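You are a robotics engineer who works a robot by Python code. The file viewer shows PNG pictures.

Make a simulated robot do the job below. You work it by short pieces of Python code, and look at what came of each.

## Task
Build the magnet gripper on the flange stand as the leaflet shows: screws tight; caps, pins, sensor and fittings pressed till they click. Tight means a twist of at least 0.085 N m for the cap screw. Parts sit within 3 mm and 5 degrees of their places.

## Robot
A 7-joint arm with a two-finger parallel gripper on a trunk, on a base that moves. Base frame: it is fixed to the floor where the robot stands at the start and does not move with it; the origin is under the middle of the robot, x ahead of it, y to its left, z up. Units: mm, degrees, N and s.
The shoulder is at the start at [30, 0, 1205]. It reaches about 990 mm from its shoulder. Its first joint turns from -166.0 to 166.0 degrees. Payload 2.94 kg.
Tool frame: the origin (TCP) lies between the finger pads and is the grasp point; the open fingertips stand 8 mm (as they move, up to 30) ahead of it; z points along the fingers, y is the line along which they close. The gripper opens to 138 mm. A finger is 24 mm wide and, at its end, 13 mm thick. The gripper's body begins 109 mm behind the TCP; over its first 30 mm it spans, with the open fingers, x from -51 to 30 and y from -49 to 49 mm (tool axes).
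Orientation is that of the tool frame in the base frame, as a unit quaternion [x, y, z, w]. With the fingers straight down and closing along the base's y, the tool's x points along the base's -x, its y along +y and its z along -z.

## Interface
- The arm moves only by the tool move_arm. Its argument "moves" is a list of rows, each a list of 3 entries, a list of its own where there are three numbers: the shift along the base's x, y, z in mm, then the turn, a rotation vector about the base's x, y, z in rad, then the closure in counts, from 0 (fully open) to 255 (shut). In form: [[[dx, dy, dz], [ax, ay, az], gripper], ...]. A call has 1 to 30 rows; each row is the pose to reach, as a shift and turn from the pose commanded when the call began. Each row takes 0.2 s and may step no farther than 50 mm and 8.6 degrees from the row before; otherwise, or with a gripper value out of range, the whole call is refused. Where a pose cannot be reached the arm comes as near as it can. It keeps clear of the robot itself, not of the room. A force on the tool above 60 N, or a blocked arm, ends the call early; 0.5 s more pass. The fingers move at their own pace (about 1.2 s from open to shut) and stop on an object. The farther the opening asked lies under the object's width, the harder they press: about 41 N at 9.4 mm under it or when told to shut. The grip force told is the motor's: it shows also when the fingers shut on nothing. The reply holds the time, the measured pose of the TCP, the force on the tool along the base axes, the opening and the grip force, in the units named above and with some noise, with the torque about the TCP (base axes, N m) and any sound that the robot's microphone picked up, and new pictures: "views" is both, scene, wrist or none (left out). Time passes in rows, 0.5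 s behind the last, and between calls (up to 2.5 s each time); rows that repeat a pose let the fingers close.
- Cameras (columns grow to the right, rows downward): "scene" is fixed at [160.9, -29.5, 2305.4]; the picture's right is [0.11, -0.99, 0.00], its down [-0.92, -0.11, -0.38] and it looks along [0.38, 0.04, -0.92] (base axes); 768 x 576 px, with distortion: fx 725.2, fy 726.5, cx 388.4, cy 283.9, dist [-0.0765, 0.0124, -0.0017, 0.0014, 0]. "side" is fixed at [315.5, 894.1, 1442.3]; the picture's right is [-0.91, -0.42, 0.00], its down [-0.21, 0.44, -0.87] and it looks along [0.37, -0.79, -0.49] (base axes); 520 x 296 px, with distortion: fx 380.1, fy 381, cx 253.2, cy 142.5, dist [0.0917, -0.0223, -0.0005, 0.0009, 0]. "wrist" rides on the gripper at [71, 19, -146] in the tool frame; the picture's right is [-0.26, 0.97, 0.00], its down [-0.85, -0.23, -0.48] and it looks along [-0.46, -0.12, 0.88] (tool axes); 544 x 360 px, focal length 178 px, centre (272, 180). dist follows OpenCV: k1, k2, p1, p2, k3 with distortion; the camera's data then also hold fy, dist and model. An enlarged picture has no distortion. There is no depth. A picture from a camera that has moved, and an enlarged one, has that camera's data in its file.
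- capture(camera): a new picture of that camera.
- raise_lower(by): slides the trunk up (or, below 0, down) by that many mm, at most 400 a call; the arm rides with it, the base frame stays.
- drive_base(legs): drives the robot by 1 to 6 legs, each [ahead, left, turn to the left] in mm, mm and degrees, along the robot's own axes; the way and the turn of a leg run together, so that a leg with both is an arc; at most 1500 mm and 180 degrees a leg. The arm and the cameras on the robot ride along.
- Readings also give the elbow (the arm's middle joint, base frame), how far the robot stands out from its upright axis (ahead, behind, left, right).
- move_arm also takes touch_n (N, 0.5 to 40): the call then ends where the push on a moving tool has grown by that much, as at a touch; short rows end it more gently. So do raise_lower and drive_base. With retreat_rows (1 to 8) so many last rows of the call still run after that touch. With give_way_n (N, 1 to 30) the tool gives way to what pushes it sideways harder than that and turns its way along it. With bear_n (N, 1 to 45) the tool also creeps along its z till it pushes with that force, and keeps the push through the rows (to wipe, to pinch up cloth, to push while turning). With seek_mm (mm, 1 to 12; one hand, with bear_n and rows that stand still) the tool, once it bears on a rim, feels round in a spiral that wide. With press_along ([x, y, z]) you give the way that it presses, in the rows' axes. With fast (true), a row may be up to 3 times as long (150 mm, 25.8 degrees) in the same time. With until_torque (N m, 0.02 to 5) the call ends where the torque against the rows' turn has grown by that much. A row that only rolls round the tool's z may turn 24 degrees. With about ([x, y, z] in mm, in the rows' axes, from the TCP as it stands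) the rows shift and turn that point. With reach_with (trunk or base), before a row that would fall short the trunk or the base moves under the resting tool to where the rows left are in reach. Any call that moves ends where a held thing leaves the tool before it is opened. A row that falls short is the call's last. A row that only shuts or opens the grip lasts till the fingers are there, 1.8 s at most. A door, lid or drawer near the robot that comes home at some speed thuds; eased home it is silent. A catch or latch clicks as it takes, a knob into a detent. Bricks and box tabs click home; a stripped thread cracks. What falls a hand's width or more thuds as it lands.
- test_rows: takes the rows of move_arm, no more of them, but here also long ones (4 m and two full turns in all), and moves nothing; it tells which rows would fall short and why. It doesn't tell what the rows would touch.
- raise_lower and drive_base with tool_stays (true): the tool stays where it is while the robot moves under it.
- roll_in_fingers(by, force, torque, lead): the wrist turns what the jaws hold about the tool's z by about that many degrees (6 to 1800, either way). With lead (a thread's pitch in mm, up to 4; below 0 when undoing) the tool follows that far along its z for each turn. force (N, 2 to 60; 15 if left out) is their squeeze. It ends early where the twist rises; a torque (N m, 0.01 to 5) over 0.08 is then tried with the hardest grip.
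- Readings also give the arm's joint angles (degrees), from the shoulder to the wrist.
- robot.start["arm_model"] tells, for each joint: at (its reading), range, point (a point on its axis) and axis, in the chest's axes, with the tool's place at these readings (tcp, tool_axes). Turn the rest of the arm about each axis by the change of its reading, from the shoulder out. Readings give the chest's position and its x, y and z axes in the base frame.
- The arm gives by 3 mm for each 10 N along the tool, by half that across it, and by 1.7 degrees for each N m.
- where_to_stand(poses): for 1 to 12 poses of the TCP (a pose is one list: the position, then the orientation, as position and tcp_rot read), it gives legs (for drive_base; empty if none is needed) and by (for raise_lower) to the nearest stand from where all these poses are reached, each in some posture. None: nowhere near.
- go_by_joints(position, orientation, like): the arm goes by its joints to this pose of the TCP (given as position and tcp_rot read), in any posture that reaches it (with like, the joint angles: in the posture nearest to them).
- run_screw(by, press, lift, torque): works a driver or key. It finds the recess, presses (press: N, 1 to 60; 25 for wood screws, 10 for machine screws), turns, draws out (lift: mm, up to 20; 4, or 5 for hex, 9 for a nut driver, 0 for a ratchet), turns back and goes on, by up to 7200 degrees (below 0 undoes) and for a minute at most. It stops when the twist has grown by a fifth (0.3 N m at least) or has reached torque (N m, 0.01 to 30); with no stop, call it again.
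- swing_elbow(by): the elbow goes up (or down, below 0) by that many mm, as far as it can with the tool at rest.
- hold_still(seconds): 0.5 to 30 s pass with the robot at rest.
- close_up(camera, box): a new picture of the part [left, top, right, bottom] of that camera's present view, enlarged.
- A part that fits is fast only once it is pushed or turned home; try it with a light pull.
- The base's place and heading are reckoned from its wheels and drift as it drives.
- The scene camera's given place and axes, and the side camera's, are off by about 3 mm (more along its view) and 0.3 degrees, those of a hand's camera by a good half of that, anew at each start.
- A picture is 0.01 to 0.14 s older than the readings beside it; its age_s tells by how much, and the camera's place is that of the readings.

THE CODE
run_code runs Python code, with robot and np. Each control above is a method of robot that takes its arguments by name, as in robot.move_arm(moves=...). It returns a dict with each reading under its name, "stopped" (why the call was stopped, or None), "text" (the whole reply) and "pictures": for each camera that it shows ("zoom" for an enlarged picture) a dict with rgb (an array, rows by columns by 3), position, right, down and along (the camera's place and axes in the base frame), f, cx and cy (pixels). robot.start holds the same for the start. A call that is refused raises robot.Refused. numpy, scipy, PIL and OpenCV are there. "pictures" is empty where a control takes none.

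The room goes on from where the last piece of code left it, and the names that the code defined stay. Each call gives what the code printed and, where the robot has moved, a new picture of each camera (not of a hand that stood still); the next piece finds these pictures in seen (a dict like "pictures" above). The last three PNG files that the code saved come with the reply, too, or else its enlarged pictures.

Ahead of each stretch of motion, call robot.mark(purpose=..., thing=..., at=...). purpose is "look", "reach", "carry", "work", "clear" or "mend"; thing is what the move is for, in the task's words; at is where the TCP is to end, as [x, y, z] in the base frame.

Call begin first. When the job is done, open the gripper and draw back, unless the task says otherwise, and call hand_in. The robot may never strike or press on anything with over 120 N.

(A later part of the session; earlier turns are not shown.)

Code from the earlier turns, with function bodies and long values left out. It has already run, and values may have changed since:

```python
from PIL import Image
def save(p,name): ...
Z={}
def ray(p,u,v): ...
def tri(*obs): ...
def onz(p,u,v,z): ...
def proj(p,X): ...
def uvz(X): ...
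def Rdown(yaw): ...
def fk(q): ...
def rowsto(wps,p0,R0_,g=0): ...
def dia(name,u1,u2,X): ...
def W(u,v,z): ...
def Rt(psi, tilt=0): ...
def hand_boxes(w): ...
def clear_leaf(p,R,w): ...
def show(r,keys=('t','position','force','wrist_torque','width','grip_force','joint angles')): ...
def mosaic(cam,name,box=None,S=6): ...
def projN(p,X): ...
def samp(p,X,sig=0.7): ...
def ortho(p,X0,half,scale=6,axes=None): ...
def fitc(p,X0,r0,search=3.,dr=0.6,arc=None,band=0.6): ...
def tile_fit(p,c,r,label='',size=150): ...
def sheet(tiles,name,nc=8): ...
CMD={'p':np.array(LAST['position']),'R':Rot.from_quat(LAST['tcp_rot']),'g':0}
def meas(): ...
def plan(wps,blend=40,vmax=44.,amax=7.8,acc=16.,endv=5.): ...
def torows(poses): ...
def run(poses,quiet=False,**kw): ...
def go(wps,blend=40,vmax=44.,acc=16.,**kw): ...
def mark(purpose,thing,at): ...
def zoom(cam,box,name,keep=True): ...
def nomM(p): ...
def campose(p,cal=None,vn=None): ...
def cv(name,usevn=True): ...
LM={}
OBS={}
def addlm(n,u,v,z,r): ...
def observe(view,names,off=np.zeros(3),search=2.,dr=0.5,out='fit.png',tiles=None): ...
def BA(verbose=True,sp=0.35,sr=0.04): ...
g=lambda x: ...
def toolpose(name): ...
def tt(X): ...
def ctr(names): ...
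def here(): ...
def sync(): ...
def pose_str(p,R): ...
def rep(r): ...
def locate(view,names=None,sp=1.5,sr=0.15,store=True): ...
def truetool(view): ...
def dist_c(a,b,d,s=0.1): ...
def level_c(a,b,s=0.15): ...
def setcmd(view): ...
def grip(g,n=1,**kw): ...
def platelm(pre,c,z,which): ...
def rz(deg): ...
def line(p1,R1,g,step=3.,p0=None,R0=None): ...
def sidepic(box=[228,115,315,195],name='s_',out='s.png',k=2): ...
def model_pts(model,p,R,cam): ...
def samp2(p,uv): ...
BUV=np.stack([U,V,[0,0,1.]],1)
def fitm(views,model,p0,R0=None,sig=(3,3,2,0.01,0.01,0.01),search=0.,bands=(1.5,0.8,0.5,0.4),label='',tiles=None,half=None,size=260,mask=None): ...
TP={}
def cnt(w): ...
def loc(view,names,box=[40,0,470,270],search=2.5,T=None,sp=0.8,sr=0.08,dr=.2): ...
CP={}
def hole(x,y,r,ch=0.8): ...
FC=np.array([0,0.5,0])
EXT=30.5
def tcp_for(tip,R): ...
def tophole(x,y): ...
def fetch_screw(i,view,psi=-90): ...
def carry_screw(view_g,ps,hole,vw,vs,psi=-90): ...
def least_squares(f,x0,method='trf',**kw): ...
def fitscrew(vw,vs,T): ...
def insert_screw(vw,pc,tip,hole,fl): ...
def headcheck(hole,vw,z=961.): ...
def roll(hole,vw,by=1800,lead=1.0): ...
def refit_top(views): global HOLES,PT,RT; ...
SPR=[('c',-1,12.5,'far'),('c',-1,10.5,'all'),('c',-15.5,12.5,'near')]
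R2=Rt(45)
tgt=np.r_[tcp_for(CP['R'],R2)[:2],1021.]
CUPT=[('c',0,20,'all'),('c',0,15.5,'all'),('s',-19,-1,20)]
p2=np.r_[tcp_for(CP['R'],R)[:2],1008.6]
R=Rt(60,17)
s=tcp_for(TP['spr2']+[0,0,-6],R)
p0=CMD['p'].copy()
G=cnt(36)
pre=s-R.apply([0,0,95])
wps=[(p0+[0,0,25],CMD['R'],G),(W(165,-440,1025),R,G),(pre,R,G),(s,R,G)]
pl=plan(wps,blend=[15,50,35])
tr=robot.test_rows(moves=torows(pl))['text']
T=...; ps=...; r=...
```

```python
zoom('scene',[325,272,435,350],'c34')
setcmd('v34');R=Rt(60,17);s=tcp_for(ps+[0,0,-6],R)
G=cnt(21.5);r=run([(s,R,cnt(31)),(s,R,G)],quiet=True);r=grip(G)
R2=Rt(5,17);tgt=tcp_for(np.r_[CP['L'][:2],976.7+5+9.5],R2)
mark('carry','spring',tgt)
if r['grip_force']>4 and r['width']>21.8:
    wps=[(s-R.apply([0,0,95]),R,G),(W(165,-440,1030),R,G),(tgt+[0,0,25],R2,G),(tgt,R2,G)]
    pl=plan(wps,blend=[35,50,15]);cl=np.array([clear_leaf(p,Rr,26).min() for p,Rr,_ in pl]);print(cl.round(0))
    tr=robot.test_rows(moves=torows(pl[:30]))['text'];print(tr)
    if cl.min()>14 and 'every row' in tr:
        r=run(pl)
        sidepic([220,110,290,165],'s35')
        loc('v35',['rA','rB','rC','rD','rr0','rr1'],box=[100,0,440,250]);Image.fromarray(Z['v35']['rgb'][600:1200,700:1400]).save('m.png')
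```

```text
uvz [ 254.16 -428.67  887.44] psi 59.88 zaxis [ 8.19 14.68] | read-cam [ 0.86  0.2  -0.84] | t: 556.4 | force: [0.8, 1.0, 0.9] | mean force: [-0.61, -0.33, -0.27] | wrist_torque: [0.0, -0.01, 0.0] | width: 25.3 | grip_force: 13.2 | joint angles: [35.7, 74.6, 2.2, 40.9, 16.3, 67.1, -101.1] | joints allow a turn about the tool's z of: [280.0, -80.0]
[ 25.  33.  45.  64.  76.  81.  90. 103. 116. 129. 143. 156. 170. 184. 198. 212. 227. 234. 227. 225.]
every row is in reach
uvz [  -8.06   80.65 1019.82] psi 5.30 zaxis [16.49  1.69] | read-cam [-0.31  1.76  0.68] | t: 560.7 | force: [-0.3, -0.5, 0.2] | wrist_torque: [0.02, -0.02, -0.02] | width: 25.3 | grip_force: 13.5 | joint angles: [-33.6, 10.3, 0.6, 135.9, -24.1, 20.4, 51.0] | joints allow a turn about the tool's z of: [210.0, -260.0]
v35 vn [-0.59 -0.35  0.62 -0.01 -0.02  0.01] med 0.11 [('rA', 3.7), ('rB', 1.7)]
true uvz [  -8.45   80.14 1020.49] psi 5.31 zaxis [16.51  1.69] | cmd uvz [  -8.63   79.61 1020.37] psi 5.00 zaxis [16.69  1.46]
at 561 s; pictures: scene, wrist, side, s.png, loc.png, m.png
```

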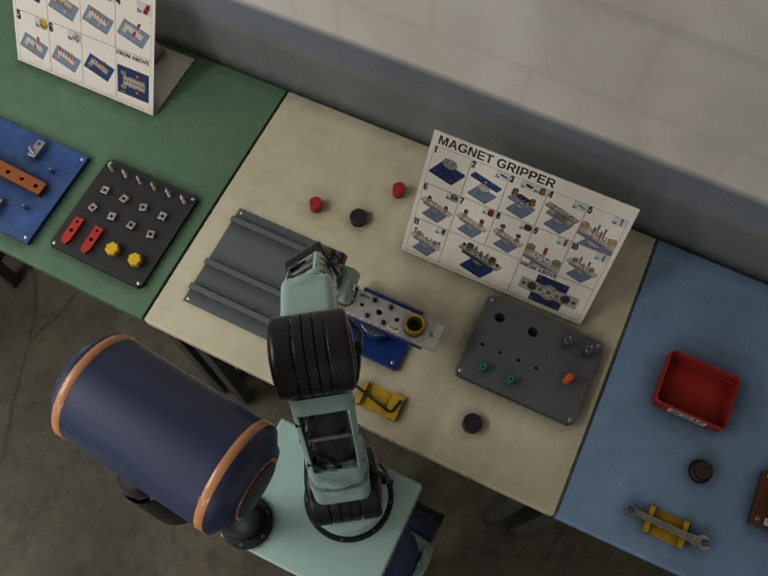

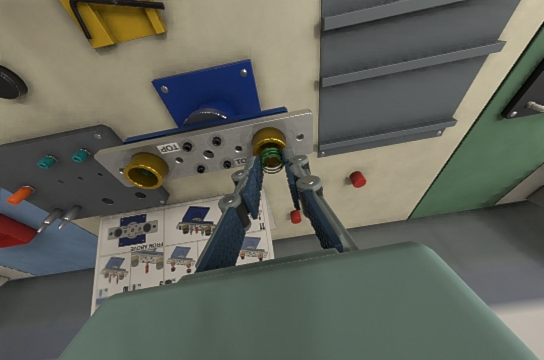

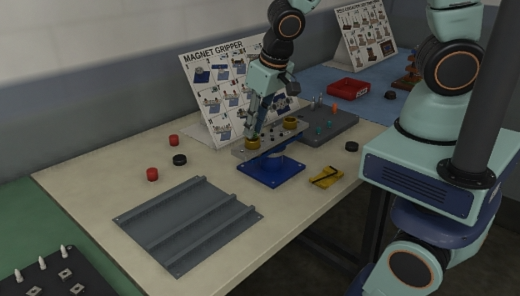

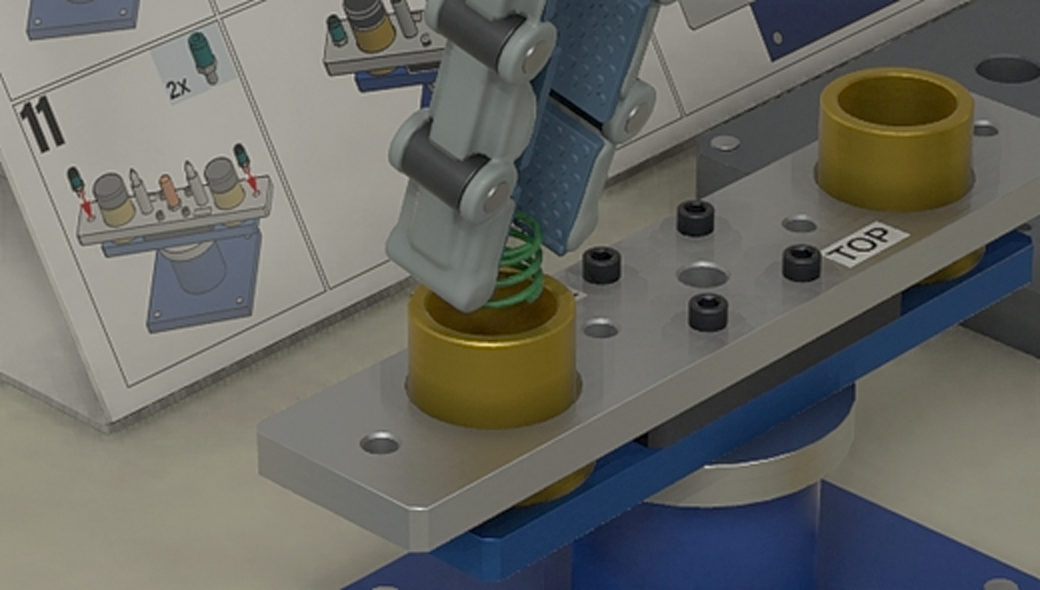

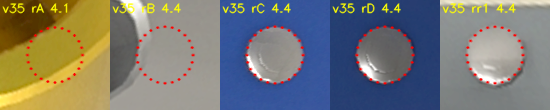

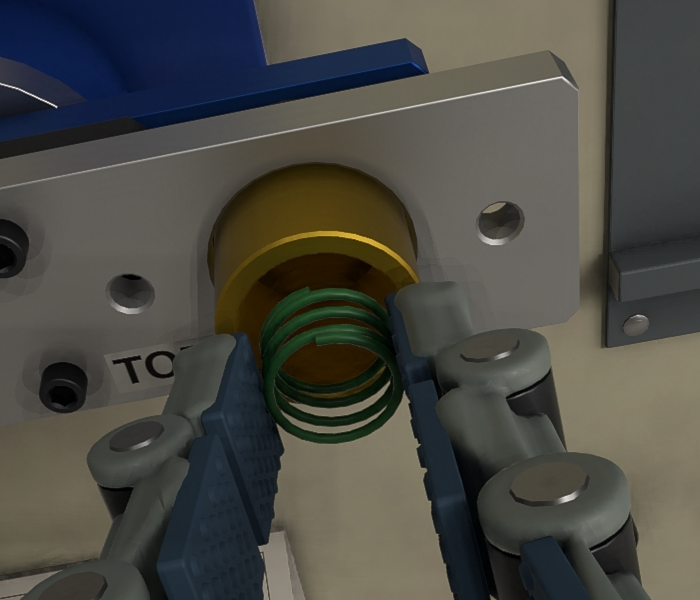

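```python
for n in ['rA','rB']: OBS.pop(('v35',n),None)
locate('v35',sp=.8,sr=.08);p,R=truetool('v35')
T=[];ps,Rs_=fitm(['v35'],SPR,p+R.apply(FC+[0,0,EXT])+[0,0,6],sig=(1,1,.2,.01,.01,.01),search=1.5,label='spr',tiles=T,size=300)
setcmd('v35');d=(CP['L']-ps)*[1,1,0];print(d@BUV)
if np.linalg.norm(d)<2:
    p2=CMD['p']+d+[0,0,-9.7];mark('carry','spring',p2)
    r=run(line(p2,R,G,2.6)+[(p2,R,G)],touch_n=4)
    if not r['stopped']:
        mark('clear','spring',p2);r=grip(cnt(40))
        zoom('wrist',[225,125,315,195],'w_');save(Z['c34'],'c34.png')
```

```text
v35 vn [-0.59 -0.33  0.62 -0.02 -0.02  0.01] med 0.06 []
spr [ -0.34  81.54 997.25] rot [ 0. -0.  0.] sd [0.21 0.11 0.19 0.01 0.01 0.01]
[ 0.56 -0.66  0.  ]
uvz [  -8.08   79.37 1010.59] psi 5.39 zaxis [16.58  1.84] | read-cam [0.77 0.87 1.51] | t: 562.0 | force: [0.3, -0.6, 0.9] | wrist_torque: [0.01, 0.02, -0.02] | width: 25.3 | grip_force: 13.4 | joint angles: [-34.2, 11.7, -0.2, 136.3, -25.7, 18.7, 52.5] | joints allow a turn about the tool's z of: [210.0, -260.0]
uvz [  -8.22   78.96 1011.54] psi 4.96 zaxis [16.65  1.53] | read-cam [0.97 1.4  0.46] | t: 562.6 | force: [0.5, -0.2, -0.6] | mean force: [-0.17, -0.24, -0.12] | wrist_torque: [0.01, -0.01, 0.01] | width: 40.3 | grip_force: 0.1 | joint angles: [-34.6, 11.8, -0.5, 136.2, -25.9, 18.8, 53.3] | joints allow a turn about the tool's z of: [210.0, -260.0]
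at 563 s; pictures: scene, wrist, side, w_.png, c34.png
```

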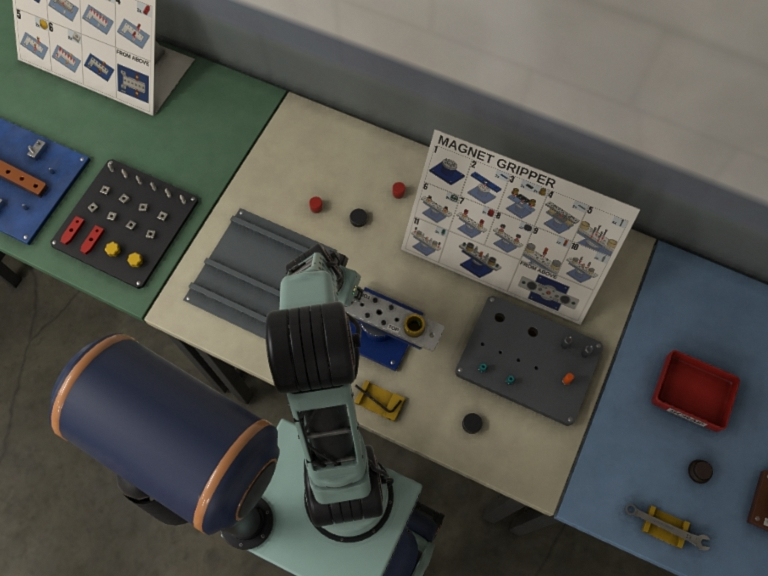

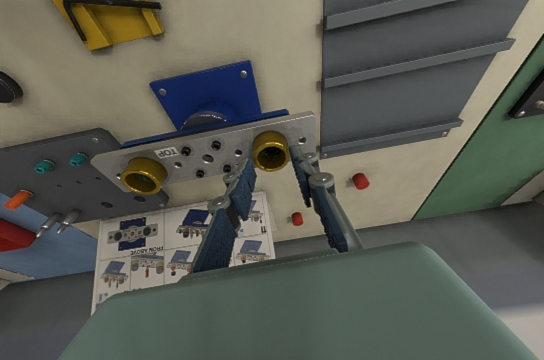

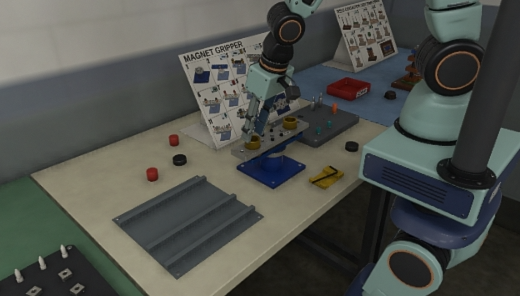

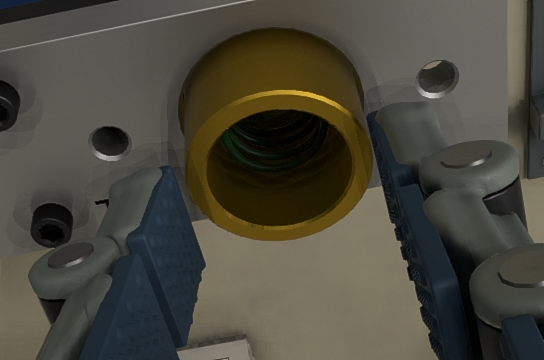

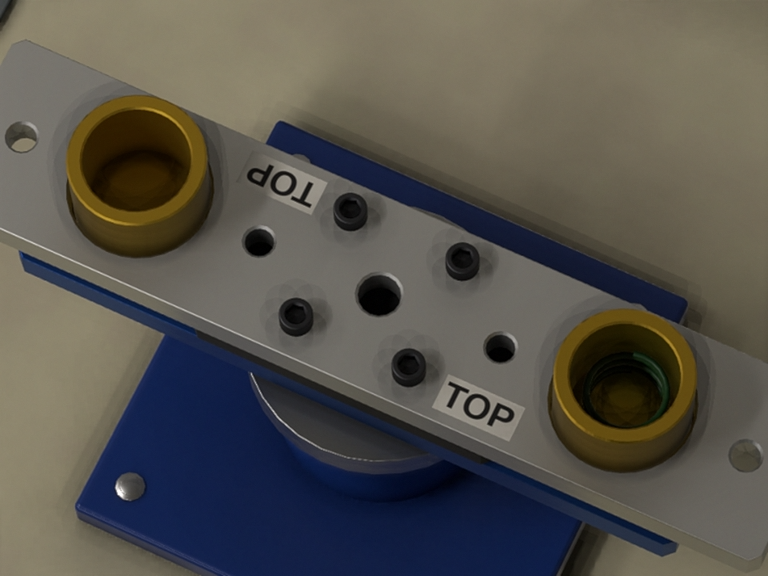

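```python
R=Rt(-55,15);s=tcp_for(TP['red2']+[0,0,-7],R);p0=CMD['p'].copy();G=cnt(42)
wps=[(p0+[0,0,22],CMD['R'],G),(W(215,150,1020),R,G),(s-R.apply([0,0,80]),R,G),(s,R,G)]
pl=plan(wps,blend=[14,50,30]);cl=np.array([clear_leaf(p,Rr,42).min() for p,Rr,_ in pl]);print(cl.round(0))
tr=robot.test_rows(moves=torows(pl))['text'];print(tr)
if 'every row' in tr and cl.min()>14:
    mark('reach','magnet',s);r=run(pl)
    loc('v36',['rr1','rA','rB'],box=[0,0,400,260]);Image.fromarray(Z['v36']['rgb']).resize((1200,780)).save('m.png')
    MAG=[('c',0,14.2,'far'),('s',-25,-1,14.5),('c',-26.5,14.5,'near')]
    T=[];ps,_=fitm(['v36'],MAG,TP['red2'],sig=(1,1,.05,.01,.01,.01),search=2,label='mag',tiles=T,size=400);sheet(T,'fit.png')
    zoom('scene',[325,272,435,350],'c36')
```

```text
[225. 216. 195. 174. 153. 134. 117. 104.  90.  69.  56.  43.  32.  27.  26.]
every row is in reach
uvz [309.94 116.23 898.69] psi -55.16 zaxis [  8.26 -12.45] | read-cam [ 1.05  0.54 -1.39] | t: 566.0 | force: [-0.7, 0.2, 0.0] | wrist_torque: [-0.01, -0.03, -0.01] | width: 42.4 | grip_force: 0.0 | joint angles: [-27.4, 72.9, -9.0, 42.8, -7.3, 62.5, 83.8] | joints allow a turn about the tool's z of: [100.0, -270.0]
v36 vn [ 0.49 -0.17 -0.66  0.02 -0.05  0.02] med 0.01 []
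true uvz [310.58 116.3  898.01] psi -55.15 zaxis [  8.3  -12.42] | cmd uvz [310.14 115.26 897.54] psi -55.00 zaxis [  8.51 -12.15]
mag [315.26 109.14 875.08] rot [ 0.  0. -0.] sd [0.06 0.08 0.05 0.01 0.01 0.01]
at 566 s; pictures: scene, wrist, side, m.png, fit.png, c36.png
```

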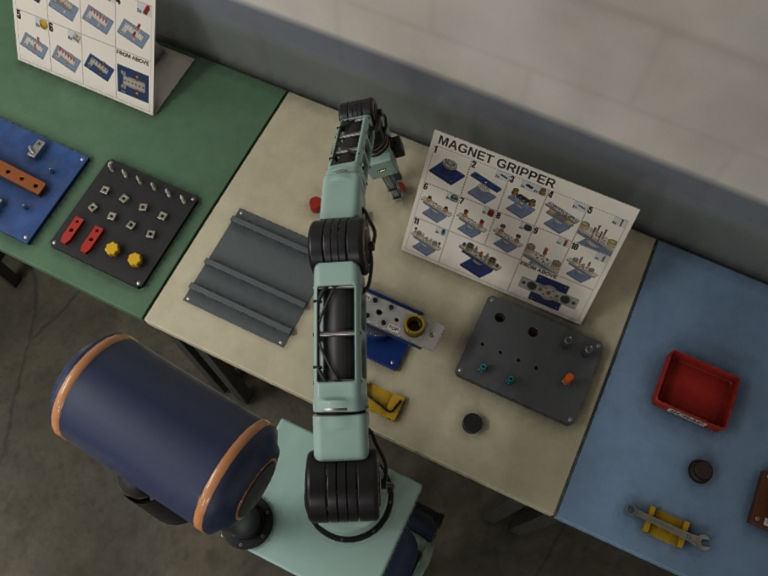

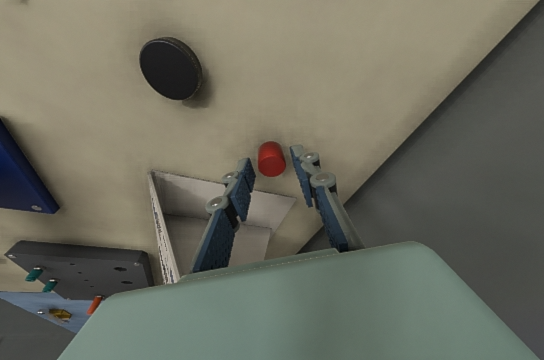

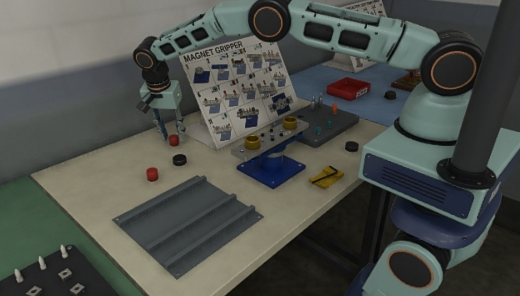

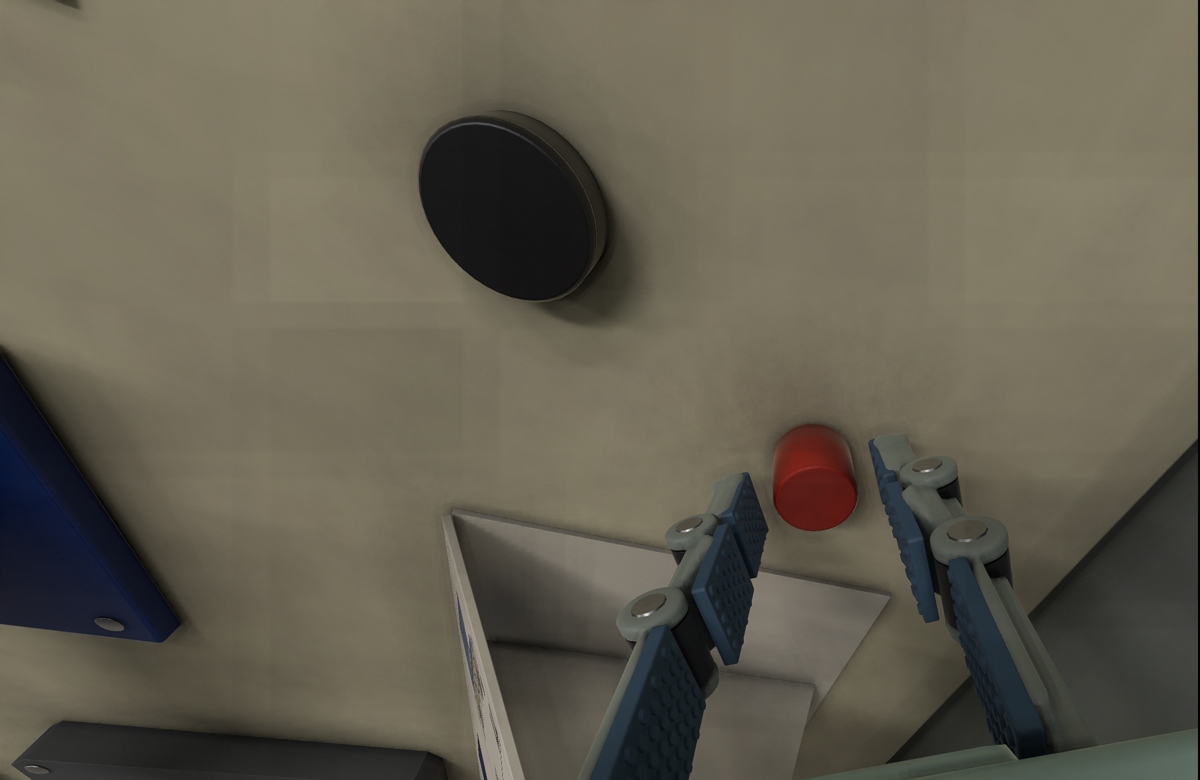

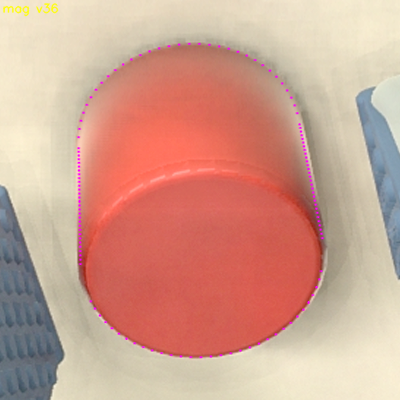

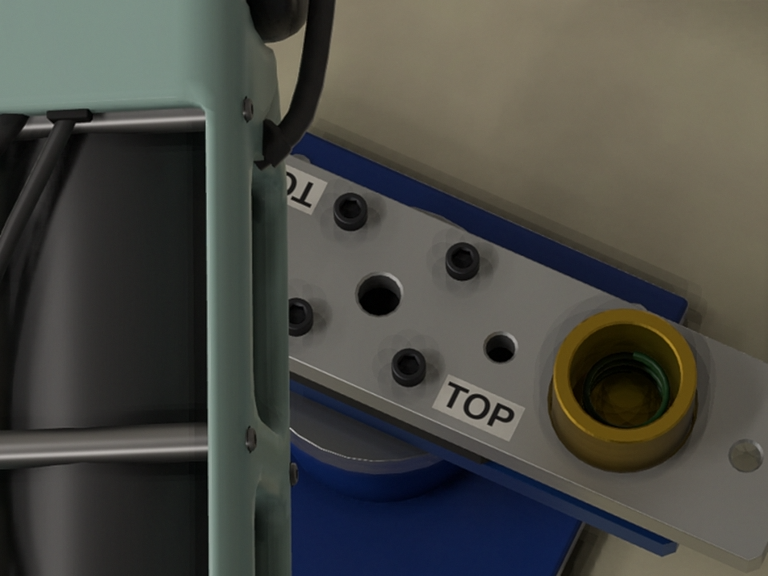

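```python
setcmd('v36');R=Rt(-55,15);s=tcp_for(ps+[0,0,-6.5],R)
G=cnt(22);r=run([(s,R,cnt(35)),(s,R,G)],quiet=True);r=grip(G)
R2=Rt(-70,15);tgt=tcp_for(np.r_[CP['R'][:2],976.7+5+21],R2)
mark('carry','magnet',tgt)
if r['grip_force']>10 and r['width']>26:
    wps=[(s-R.apply([0,0,80]),R,G),(W(200,140,1040),R,G),(tgt+[0,0,22],R2,G),(tgt,R2,G)]
    pl=plan(wps,blend=[30,50,14]);cl=np.array([clear_leaf(p,Rr,30).min() for p,Rr,_ in pl]);print(cl.round(0))
    tr=robot.test_rows(moves=torows(pl[:30]))['text'];print(tr)
    if cl.min()>14 and 'every row' in tr:
        r=run(pl)
        sidepic([255,95,325,150],'s37')
        loc('v37',['rA','rB','rC','rD','tA','tD'],box=[120,0,420,250]);Image.fromarray(Z['v37']['rgb']).resize((900,750)).save('m.png')
```

```text
uvz [310.1  114.67 899.01] psi -55.16 zaxis [  8.78 -12.34] | read-cam [ 1.53  0.83 -2.11] | t: 567.5 | force: [0.0, -0.4, 0.3] | mean force: [0.05, -0.71, 0.47] | wrist_torque: [-0.03, 0.03, 0.0] | width: 29.7 | grip_force: 24.1 | joint angles: [-27.5, 72.0, -9.1, 44.7, -7.4, 61.0, 84.0] | joints allow a turn about the tool's z of: [100.0, -270.0]
[ 31.  43.  53.  62.  84.  94.  96. 112. 139. 167. 195. 218. 218. 216. 214.]
every row is in reach
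uvz [  -1.47  -63.35 1031.61] psi -69.88 zaxis [  5.31 -14.22] | read-cam [ 1.09 -1.2   0.19] | t: 570.8 | force: [-0.3, 0.7, -1.0] | wrist_torque: [0.0, 0.0, 0.0] | width: 29.7 | grip_force: 24.4 | joint angles: [-39.1, 12.0, -21.9, 131.5, -18.0, 38.0, 102.2] | joints allow a turn about the tool's z of: [150.0, -290.0]
v37 vn [-0.33 -0.48 -0.27 -0.02  0.04  0.  ] med 0.03 [('tD', 1.6)]
true uvz [  -1.69  -63.98 1031.37] psi -69.87 zaxis [  5.28 -14.25] | cmd uvz [  -2.13  -63.95 1032.16] psi -70.00 zaxis [  5.07 -13.93]
at 571 s; pictures: scene, wrist, side, s.png, loc.png, m.png
```

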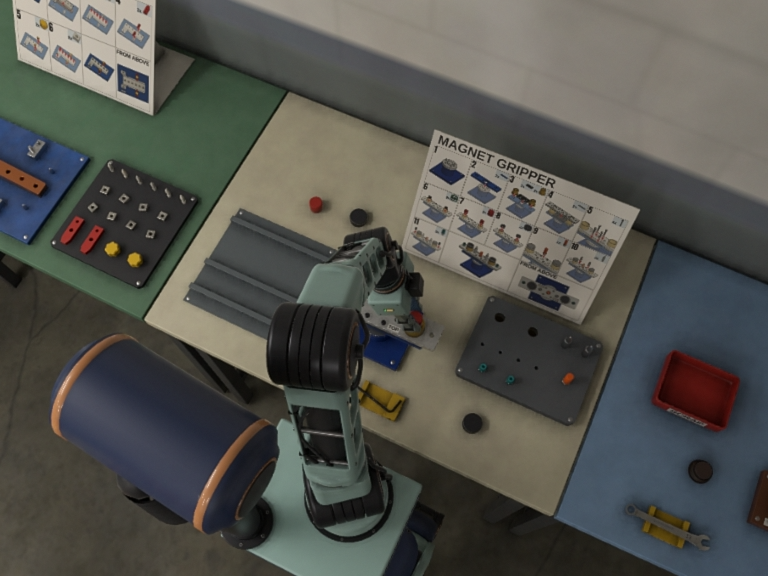

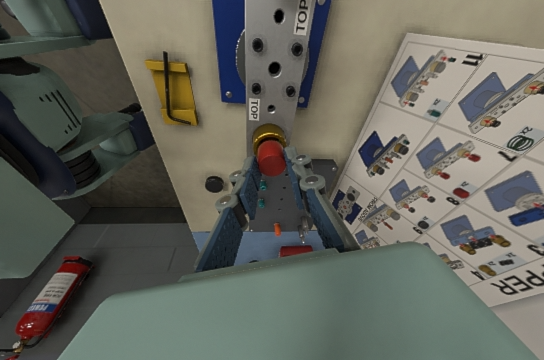

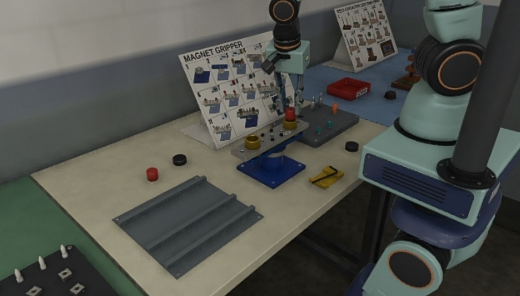

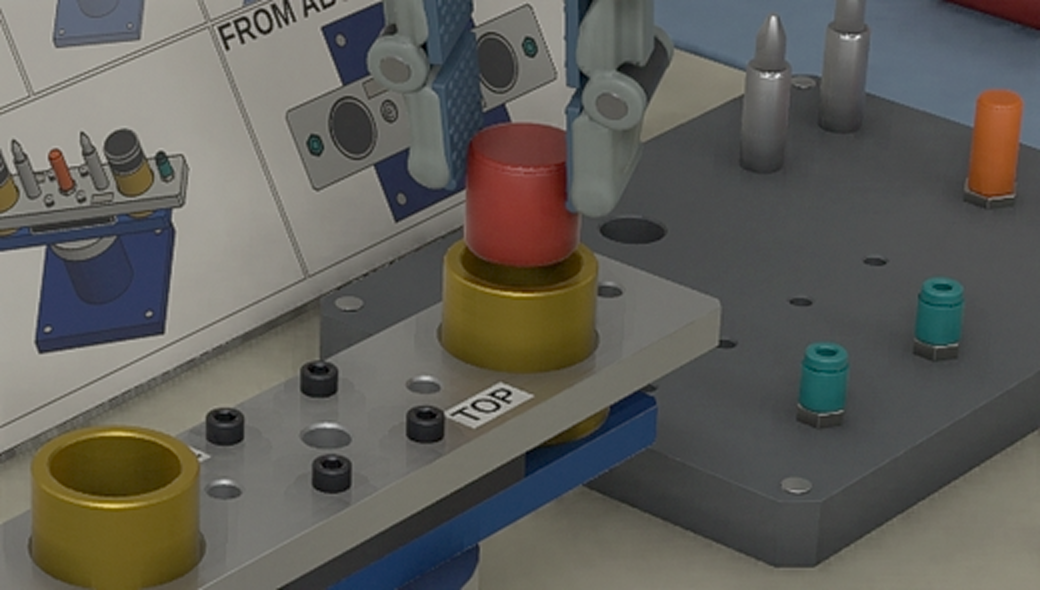

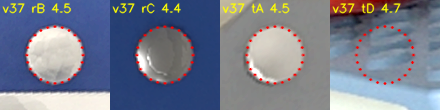

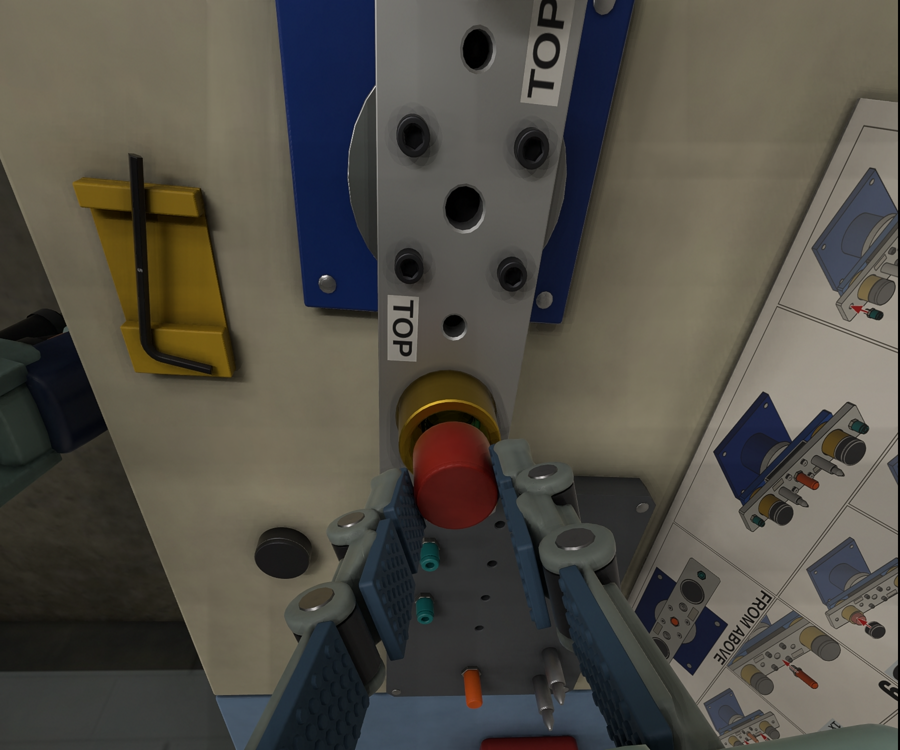

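```python
OBS.pop(('v37','tD'),None);locate('v37',sp=.8,sr=.08);p,R=truetool('v37')
MAG=[('c',0,14.2,'far'),('s',-25,-1,14.7),('c',-26.3,14.7,'near')]
T=[];pm,Rm=fitm(['v37','s37'],MAG,p+R.apply(FC+[0,0,EXT])+[0,0,6.5],sig=(1,1,1,1,1,.01),search=1.5,label='mag',tiles=T,size=350);sheet(T,'fit.png')
setcmd('v37');d=(CP['R']-(pm+Rm.apply([0,0,-20])))*[1,1,0];print(d@BUV)
if np.linalg.norm(d)<2:
    zt=(p+R.apply([0,0,EXT]))[2];dz=976.7+3.1+1.0-zt
    p1=CMD['p']+d+[0,0,-2.5];p2=CMD['p']+d+[0,0,dz];mark('carry','magnet',p2);print(dz)
    r=run([(p1,R,G)]+line(p2,R,G,2.6,p1)+[(p2,R,G)],touch_n=4)
    sidepic([255,95,325,150],'s38')
    T=[];fitm(['s38'],MAG[:1]+[('c',-1,14.7,'near')],np.r_[CP['R'][:2],pm[2]+dz],sig=(.2,.2,3,.01,.01,.01),label='mag',tiles=T)
```

```text
v37 vn [-0.39 -0.51 -0.32 -0.01  0.03  0.  ] med 0.02 []
mag [   1.28  -71.15 1008.5 ] rot [-0.18 -0.07  0.  ] sd [0.12 0.26 0.23 0.73 0.39 0.01]
[-0.27  0.01  0.  ]
-21.11301092228564
uvz [  -1.83  -63.   1011.47] psi -69.84 zaxis [  5.47 -14.28] | read-cam [ 0.61 -0.36 -1.37] | t: 573.0 | force: [1.2, -1.6, -1.6] | wrist_torque: [-0.04, -0.03, -0.03] | width: 29.7 | grip_force: 24.6 | joint angles: [-38.9, 15.0, -21.8, 132.5, -18.0, 34.2, 103.2] | joints allow a turn about the tool's z of: [150.0, -320.0]
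mag [  1.05 -71.19 987.69] rot [ 0.  0. -0.] sd [0.19 0.19 0.22 0.01 0.01 0.01]
at 573 s; pictures: scene, wrist, side, fit.png, s.png
```

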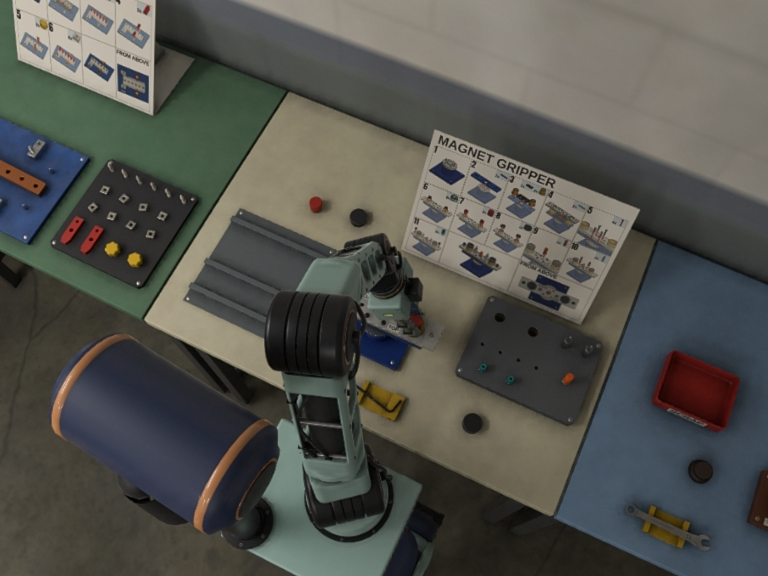

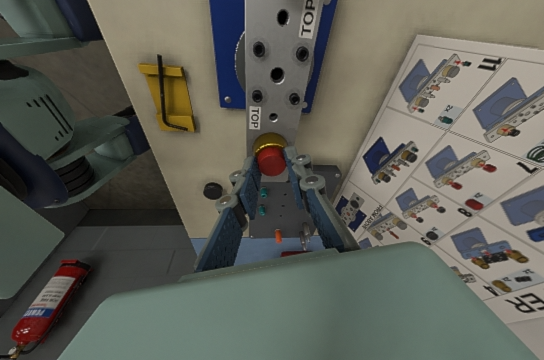

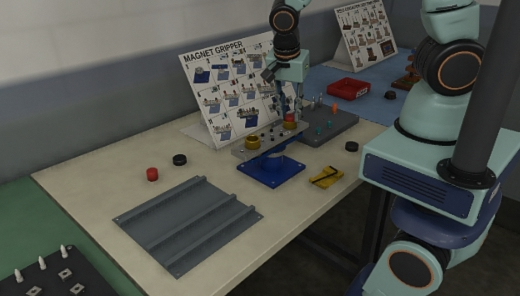

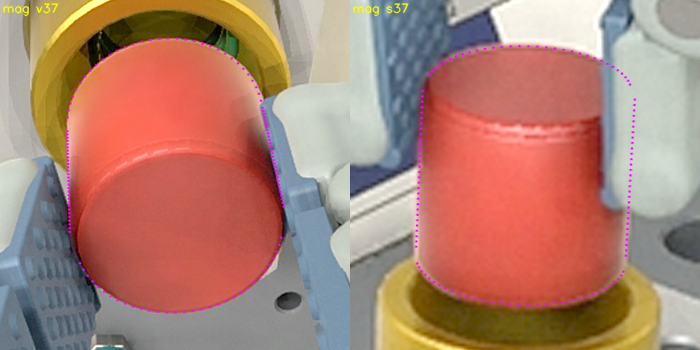

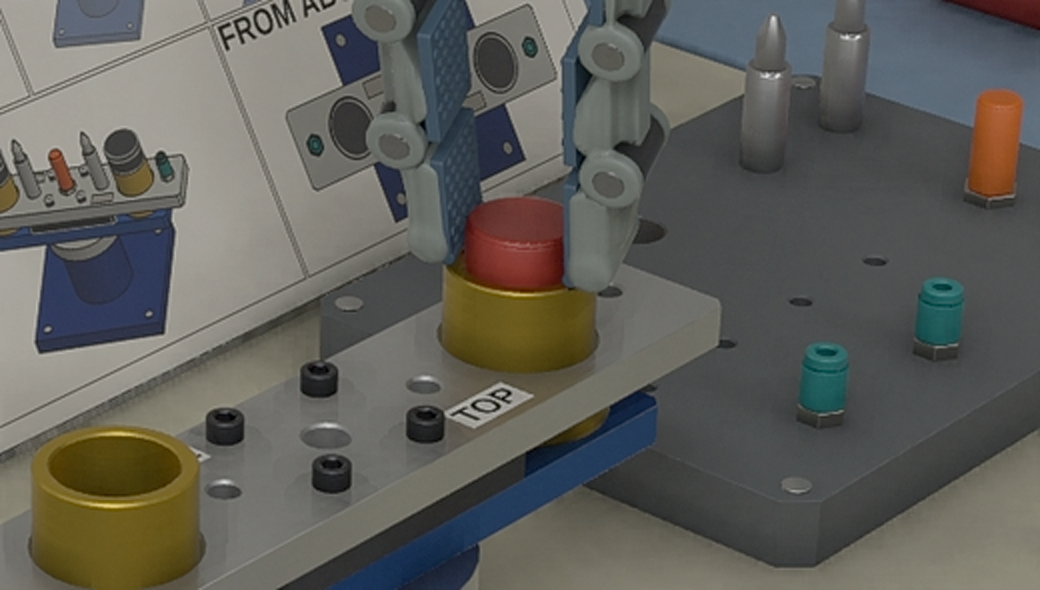

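```python
p0=CMD['p'].copy();mark('clear','magnet',p0+[0,0,25]);r=grip(cnt(42))
sidepic([255,95,325,150],'s39')
T=[];pm,_=fitm(['s39'],MAG[:1]+[('c',-1,14.7,'near')],np.r_[CP['R'][:2],985.5],sig=(.1,.1,5,.01,.01,.01),bands=(3,2,1,.5),label='mag',tiles=T);sheet(T,'fit.png')
R=Rt(-70);s=tcp_for(TP['red1']+[0,0,-7],R);G=cnt(42)
wps=[(p0+[0,0,28],CMD['R'],G),(np.r_[s[:2],1020],R,G),(s,R,G)]
pl=plan(wps,blend=[16,55]);cl=np.array([clear_leaf(p,Rr,42).min() for p,Rr,_ in pl]);print(cl.min())
tr=robot.test_rows(moves=torows(pl))['text'];print(tr)
if 'every row' in tr and cl.min()>14:
    mark('reach','magnet',s);r=run(pl)
    loc('v40',['rr1','rA','rB'],box=[60,0,340,260])
    T=[];ps,_=fitm(['v40'],MAG,TP['red1'],sig=(1,1,.05,.01,.01,.01),search=2,label='mag',tiles=T,size=300)
    zoom('scene',[325,272,435,350],'c40')
```

```text
uvz [  -1.68  -64.56 1011.47] psi -69.81 zaxis [  5.25 -13.74] | read-cam [ 0.31  1.36 -1.37] | t: 573.6 | force: [-0.5, -0.7, 0.1] | mean force: [0.22, -0.54, -0.21] | wrist_torque: [-0.01, -0.02, -0.02] | width: 42.0 | grip_force: 0.1 | joint angles: [-38.3, 14.9, -21.6, 132.4, -17.2, 34.1, 102.1] | joints allow a turn about the tool's z of: [150.0, -320.0]
mag [  1.04 -71.19 987.64] rot [ 0. -0. -0.] sd [0.1  0.1  0.21 0.01 0.01 0.01]
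129.36634082292272
every row is in reach
uvz [199.47 262.34 899.  ] psi -70.15 zaxis [-0.21 -0.01] | read-cam [ 1.83 -1.12 -0.3 ] | t: 577.0 | force: [0.3, -0.2, 1.0] | wrist_torque: [0.01, 0.0, 0.01] | width: 42.0 | grip_force: 0.0 | joint angles: [-36.4, 67.0, -6.6, 52.9, 7.1, 60.6, 101.0] | joints allow a turn about the tool's z of: [80.0, -300.0]
v40 vn [ 0.14 -0.73  0.37 -0.03  0.    0.02] med 0.02 []
true uvz [199.87 261.61 899.41] psi -70.13 zaxis [-0.2  -0.04] | cmd uvz [200.17 261.55 898.61] psi -70.00 zaxis [0. 0.]
mag [200.43 262.06 875.11] rot [ 0. -0.  0.] sd [0.07 0.08 0.05 0.01 0.01 0.01]
at 577 s; pictures: scene, wrist, side, fit.png, loc.png, c40.png
```

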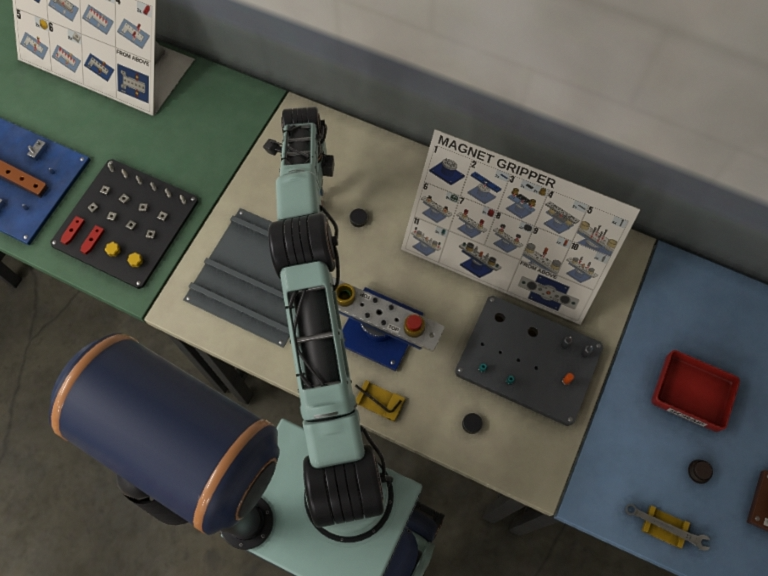

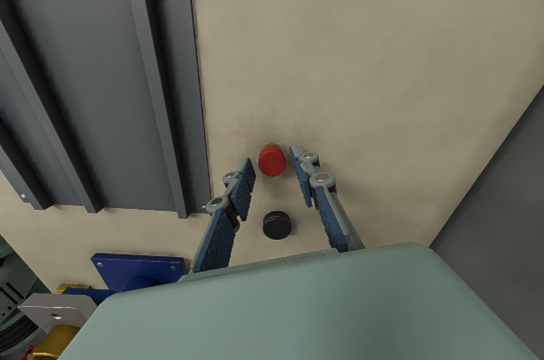

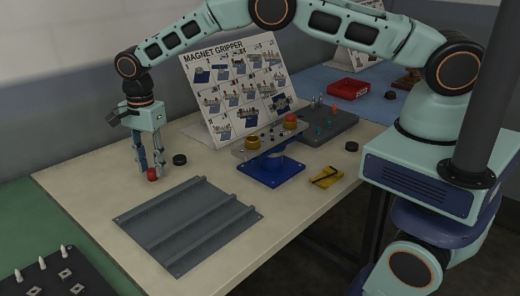

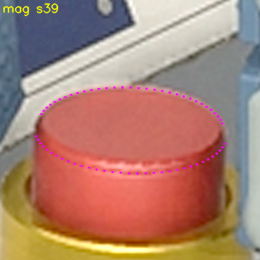

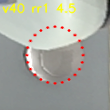

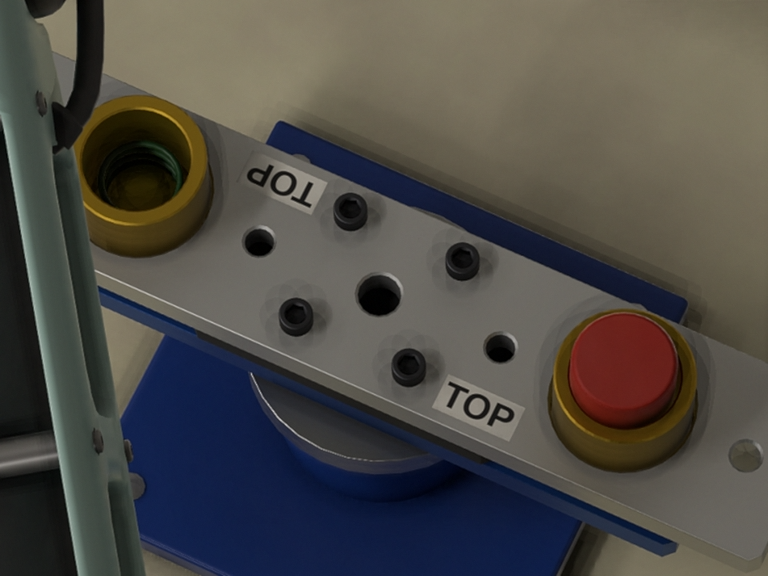

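```python
setcmd('v40');R=Rt(-70);s=tcp_for(ps+[0,0,-7.5],R)
G=cnt(22);r=run([(s,R,cnt(35)),(s,R,G)],quiet=True);r=grip(G)
R2=Rt(-80);tgt=tcp_for(np.r_[CP['L'][:2],976.7+5+20],R2)
mark('carry','magnet',tgt)
if r['grip_force']>10 and r['width']>26:
    r=go([(np.r_[s[:2],1045],R,G),(tgt+[0,0,20],R2,G),(tgt,R2,G)],blend=[70,14])
    sidepic([220,105,290,160],'s41')
    loc('v41',['rA','rD','rr0','rr1'],box=[120,0,420,250])
    p,R=truetool('v41')
    T=[];pm,Rm=fitm(['v41','s41'],MAG,p+R.apply(FC+[0,0,EXT])+[0,0,7.5],sig=(1,1,1,1,1,.01),search=1.5,label='mag',tiles=T,size=350);sheet(T,'fit.png')
    d=(CP['L']-(pm+Rm.apply([0,0,-20])))*[1,1,0];print(d@BUV)
```

```text
uvz [199.   262.67 898.42] psi -70.36 zaxis [0.16 0.16] | read-cam [ 1.5  -1.62 -0.42] | t: 578.1 | force: [0.3, -0.1, 0.8] | mean force: [-0.15, 0.17, -0.11] | wrist_torque: [0.0, 0.01, 0.0] | width: 29.6 | grip_force: 24.7 | joint angles: [-36.5, 66.5, -6.6, 54.1, 7.1, 59.4, 100.9] | joints allow a turn about the tool's z of: [80.0, -300.0]
uvz [  -0.27   81.32 1032.73] psi -80.11 zaxis [0.11 0.21] | read-cam [ 0.55 -0.72  0.57] | t: 581.2 | force: [-0.9, -1.0, -1.7] | wrist_torque: [-0.02, 0.03, 0.01] | width: 29.6 | grip_force: 24.6 | joint angles: [-36.9, 16.9, -10.3, 120.6, 4.6, 42.6, 104.3] | joints allow a turn about the tool's z of: [120.0, -340.0]
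v41 vn [-0.13 -0.43  0.26 -0.05 -0.03 -0.01] med 0.06 [('rr0', 0.8)]
true uvz [  -0.16   80.77 1033.03] psi -80.12 zaxis [0.15 0.17] | cmd uvz [  -0.28   80.8  1032.2 ] psi -80.00 zaxis [0. 0.]
mag [   0.15   81.26 1009.92] rot [ 0.02 -0.04 -0.  ] sd [0.11 0.18 0.19 0.47 0.36 0.01]
[ 0.05 -0.38  0.  ]
at 581 s; pictures: scene, wrist, side, s.png, loc.png, fit.png
```

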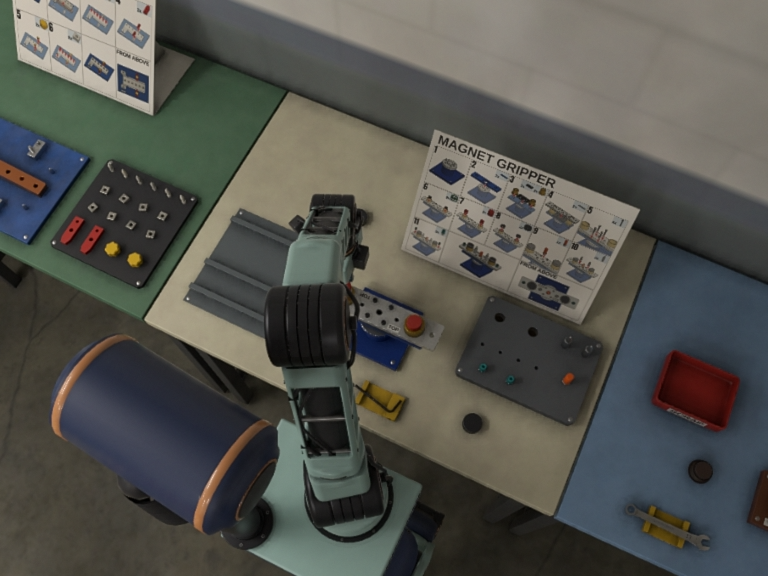

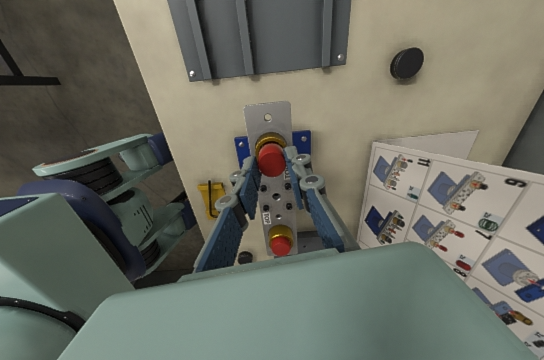

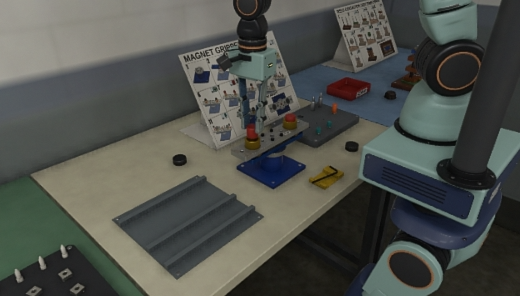

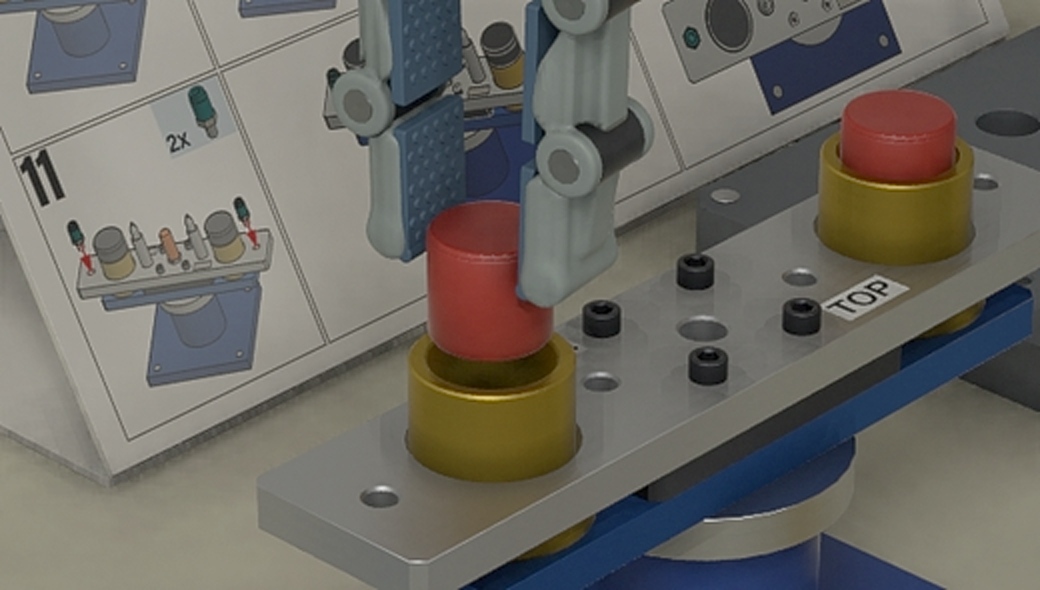

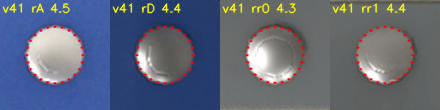

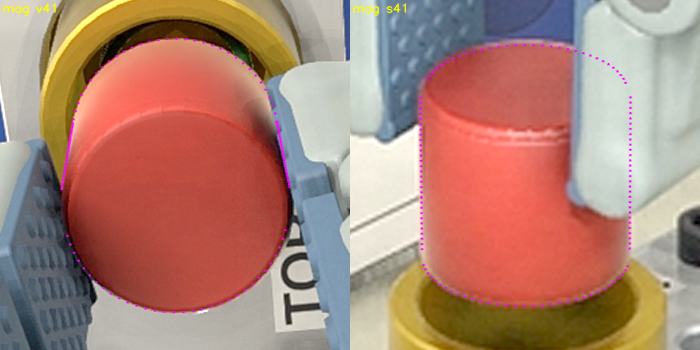

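```python
setcmd('v41');R=CMD['R'];dz=987.0-pm[2]
p1=CMD['p']+d+[0,0,-3];p2=CMD['p']+d+[0,0,dz];mark('carry','magnet',p2)
r=run([(p1,R,G)]+line(p2,R,G,2.8,p1)+[(p2,R,G)]*2,touch_n=5)
sidepic([220,105,290,160],'s42')
T=[];pm,_=fitm(['s42'],MAG[:1]+[('c',-1,14.7,'near')],np.r_[CP['L'][:2],987.5],sig=(.1,.1,5,.01,.01,.01),bands=(2,1,.5),label='mag',tiles=T)
if abs(pm[2]-987.5)<1.2 and not r['stopped']:
    p0=CMD['p'].copy();mark('clear','magnet',p0+[0,0,25]);grip(cnt(44),quiet=True)
    R=Rt(-80);s=tcp_for(TP['cap1']+[0,0,-11],R);G=cnt(54)
    wps=[(p0+[0,0,28],CMD['R'],cnt(44)),(np.r_[s[:2],1010],R,G),(s,R,G)]
    pl=plan(wps,blend=[16,50]);cl=np.array([clear_leaf(p,Rr,54).min() for p,Rr,_ in pl]);print(cl.min())
    mark('reach','cap',s);r=run(pl)
    loc('v43',['rr1','rA','rB'],box=[60,0,340,260])
    CAP=[('c',0,19.3,'far'),('s',-14.5,-1,20),('c',-15.3,20,'near')]
    T=[];ps,_=fitm(['v43'],CAP,TP['cap1'],sig=(1,1,.05,.01,.01,.01),search=2,label='cap',tiles=T,size=400);sheet(T,'fit.png')
    sidepic([232,105,312,165],'s43')
    for k in 'LR': fitm(['s43'],MAG[:1]+[('c',-1,14.7,'near'),('s',-9,-1,14.7)],np.r_[CP[k][:2],987.5],sig=(.5,.5,.5,.01,.01,.01),bands=(1.5,1,.5),label='mag'+k)
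```

```text
uvz [   1.59   81.45 1011.03] psi -80.01 zaxis [0.12 0.28] | read-cam [-0.71 -1.07 -0.03] | t: 583.7 | force: [0.3, 0.0, -0.6] | wrist_torque: [-0.02, -0.04, -0.04] | width: 29.6 | grip_force: 24.7 | joint angles: [-36.6, 19.5, -9.9, 121.6, 5.4, 39.1, 103.7] | joints allow a turn about the tool's z of: [120.0, -340.0] | stopped in row 10: the force on the tool changed by as much as was asked; the commanded pose now lies on the row's line, as far along as the tool got
mag [  0.21  80.88 988.27] rot [0. 0. 0.] sd [0.1  0.1  0.2  0.01 0.01 0.01]
at 584 s; pictures: scene, wrist, side, s.png
```

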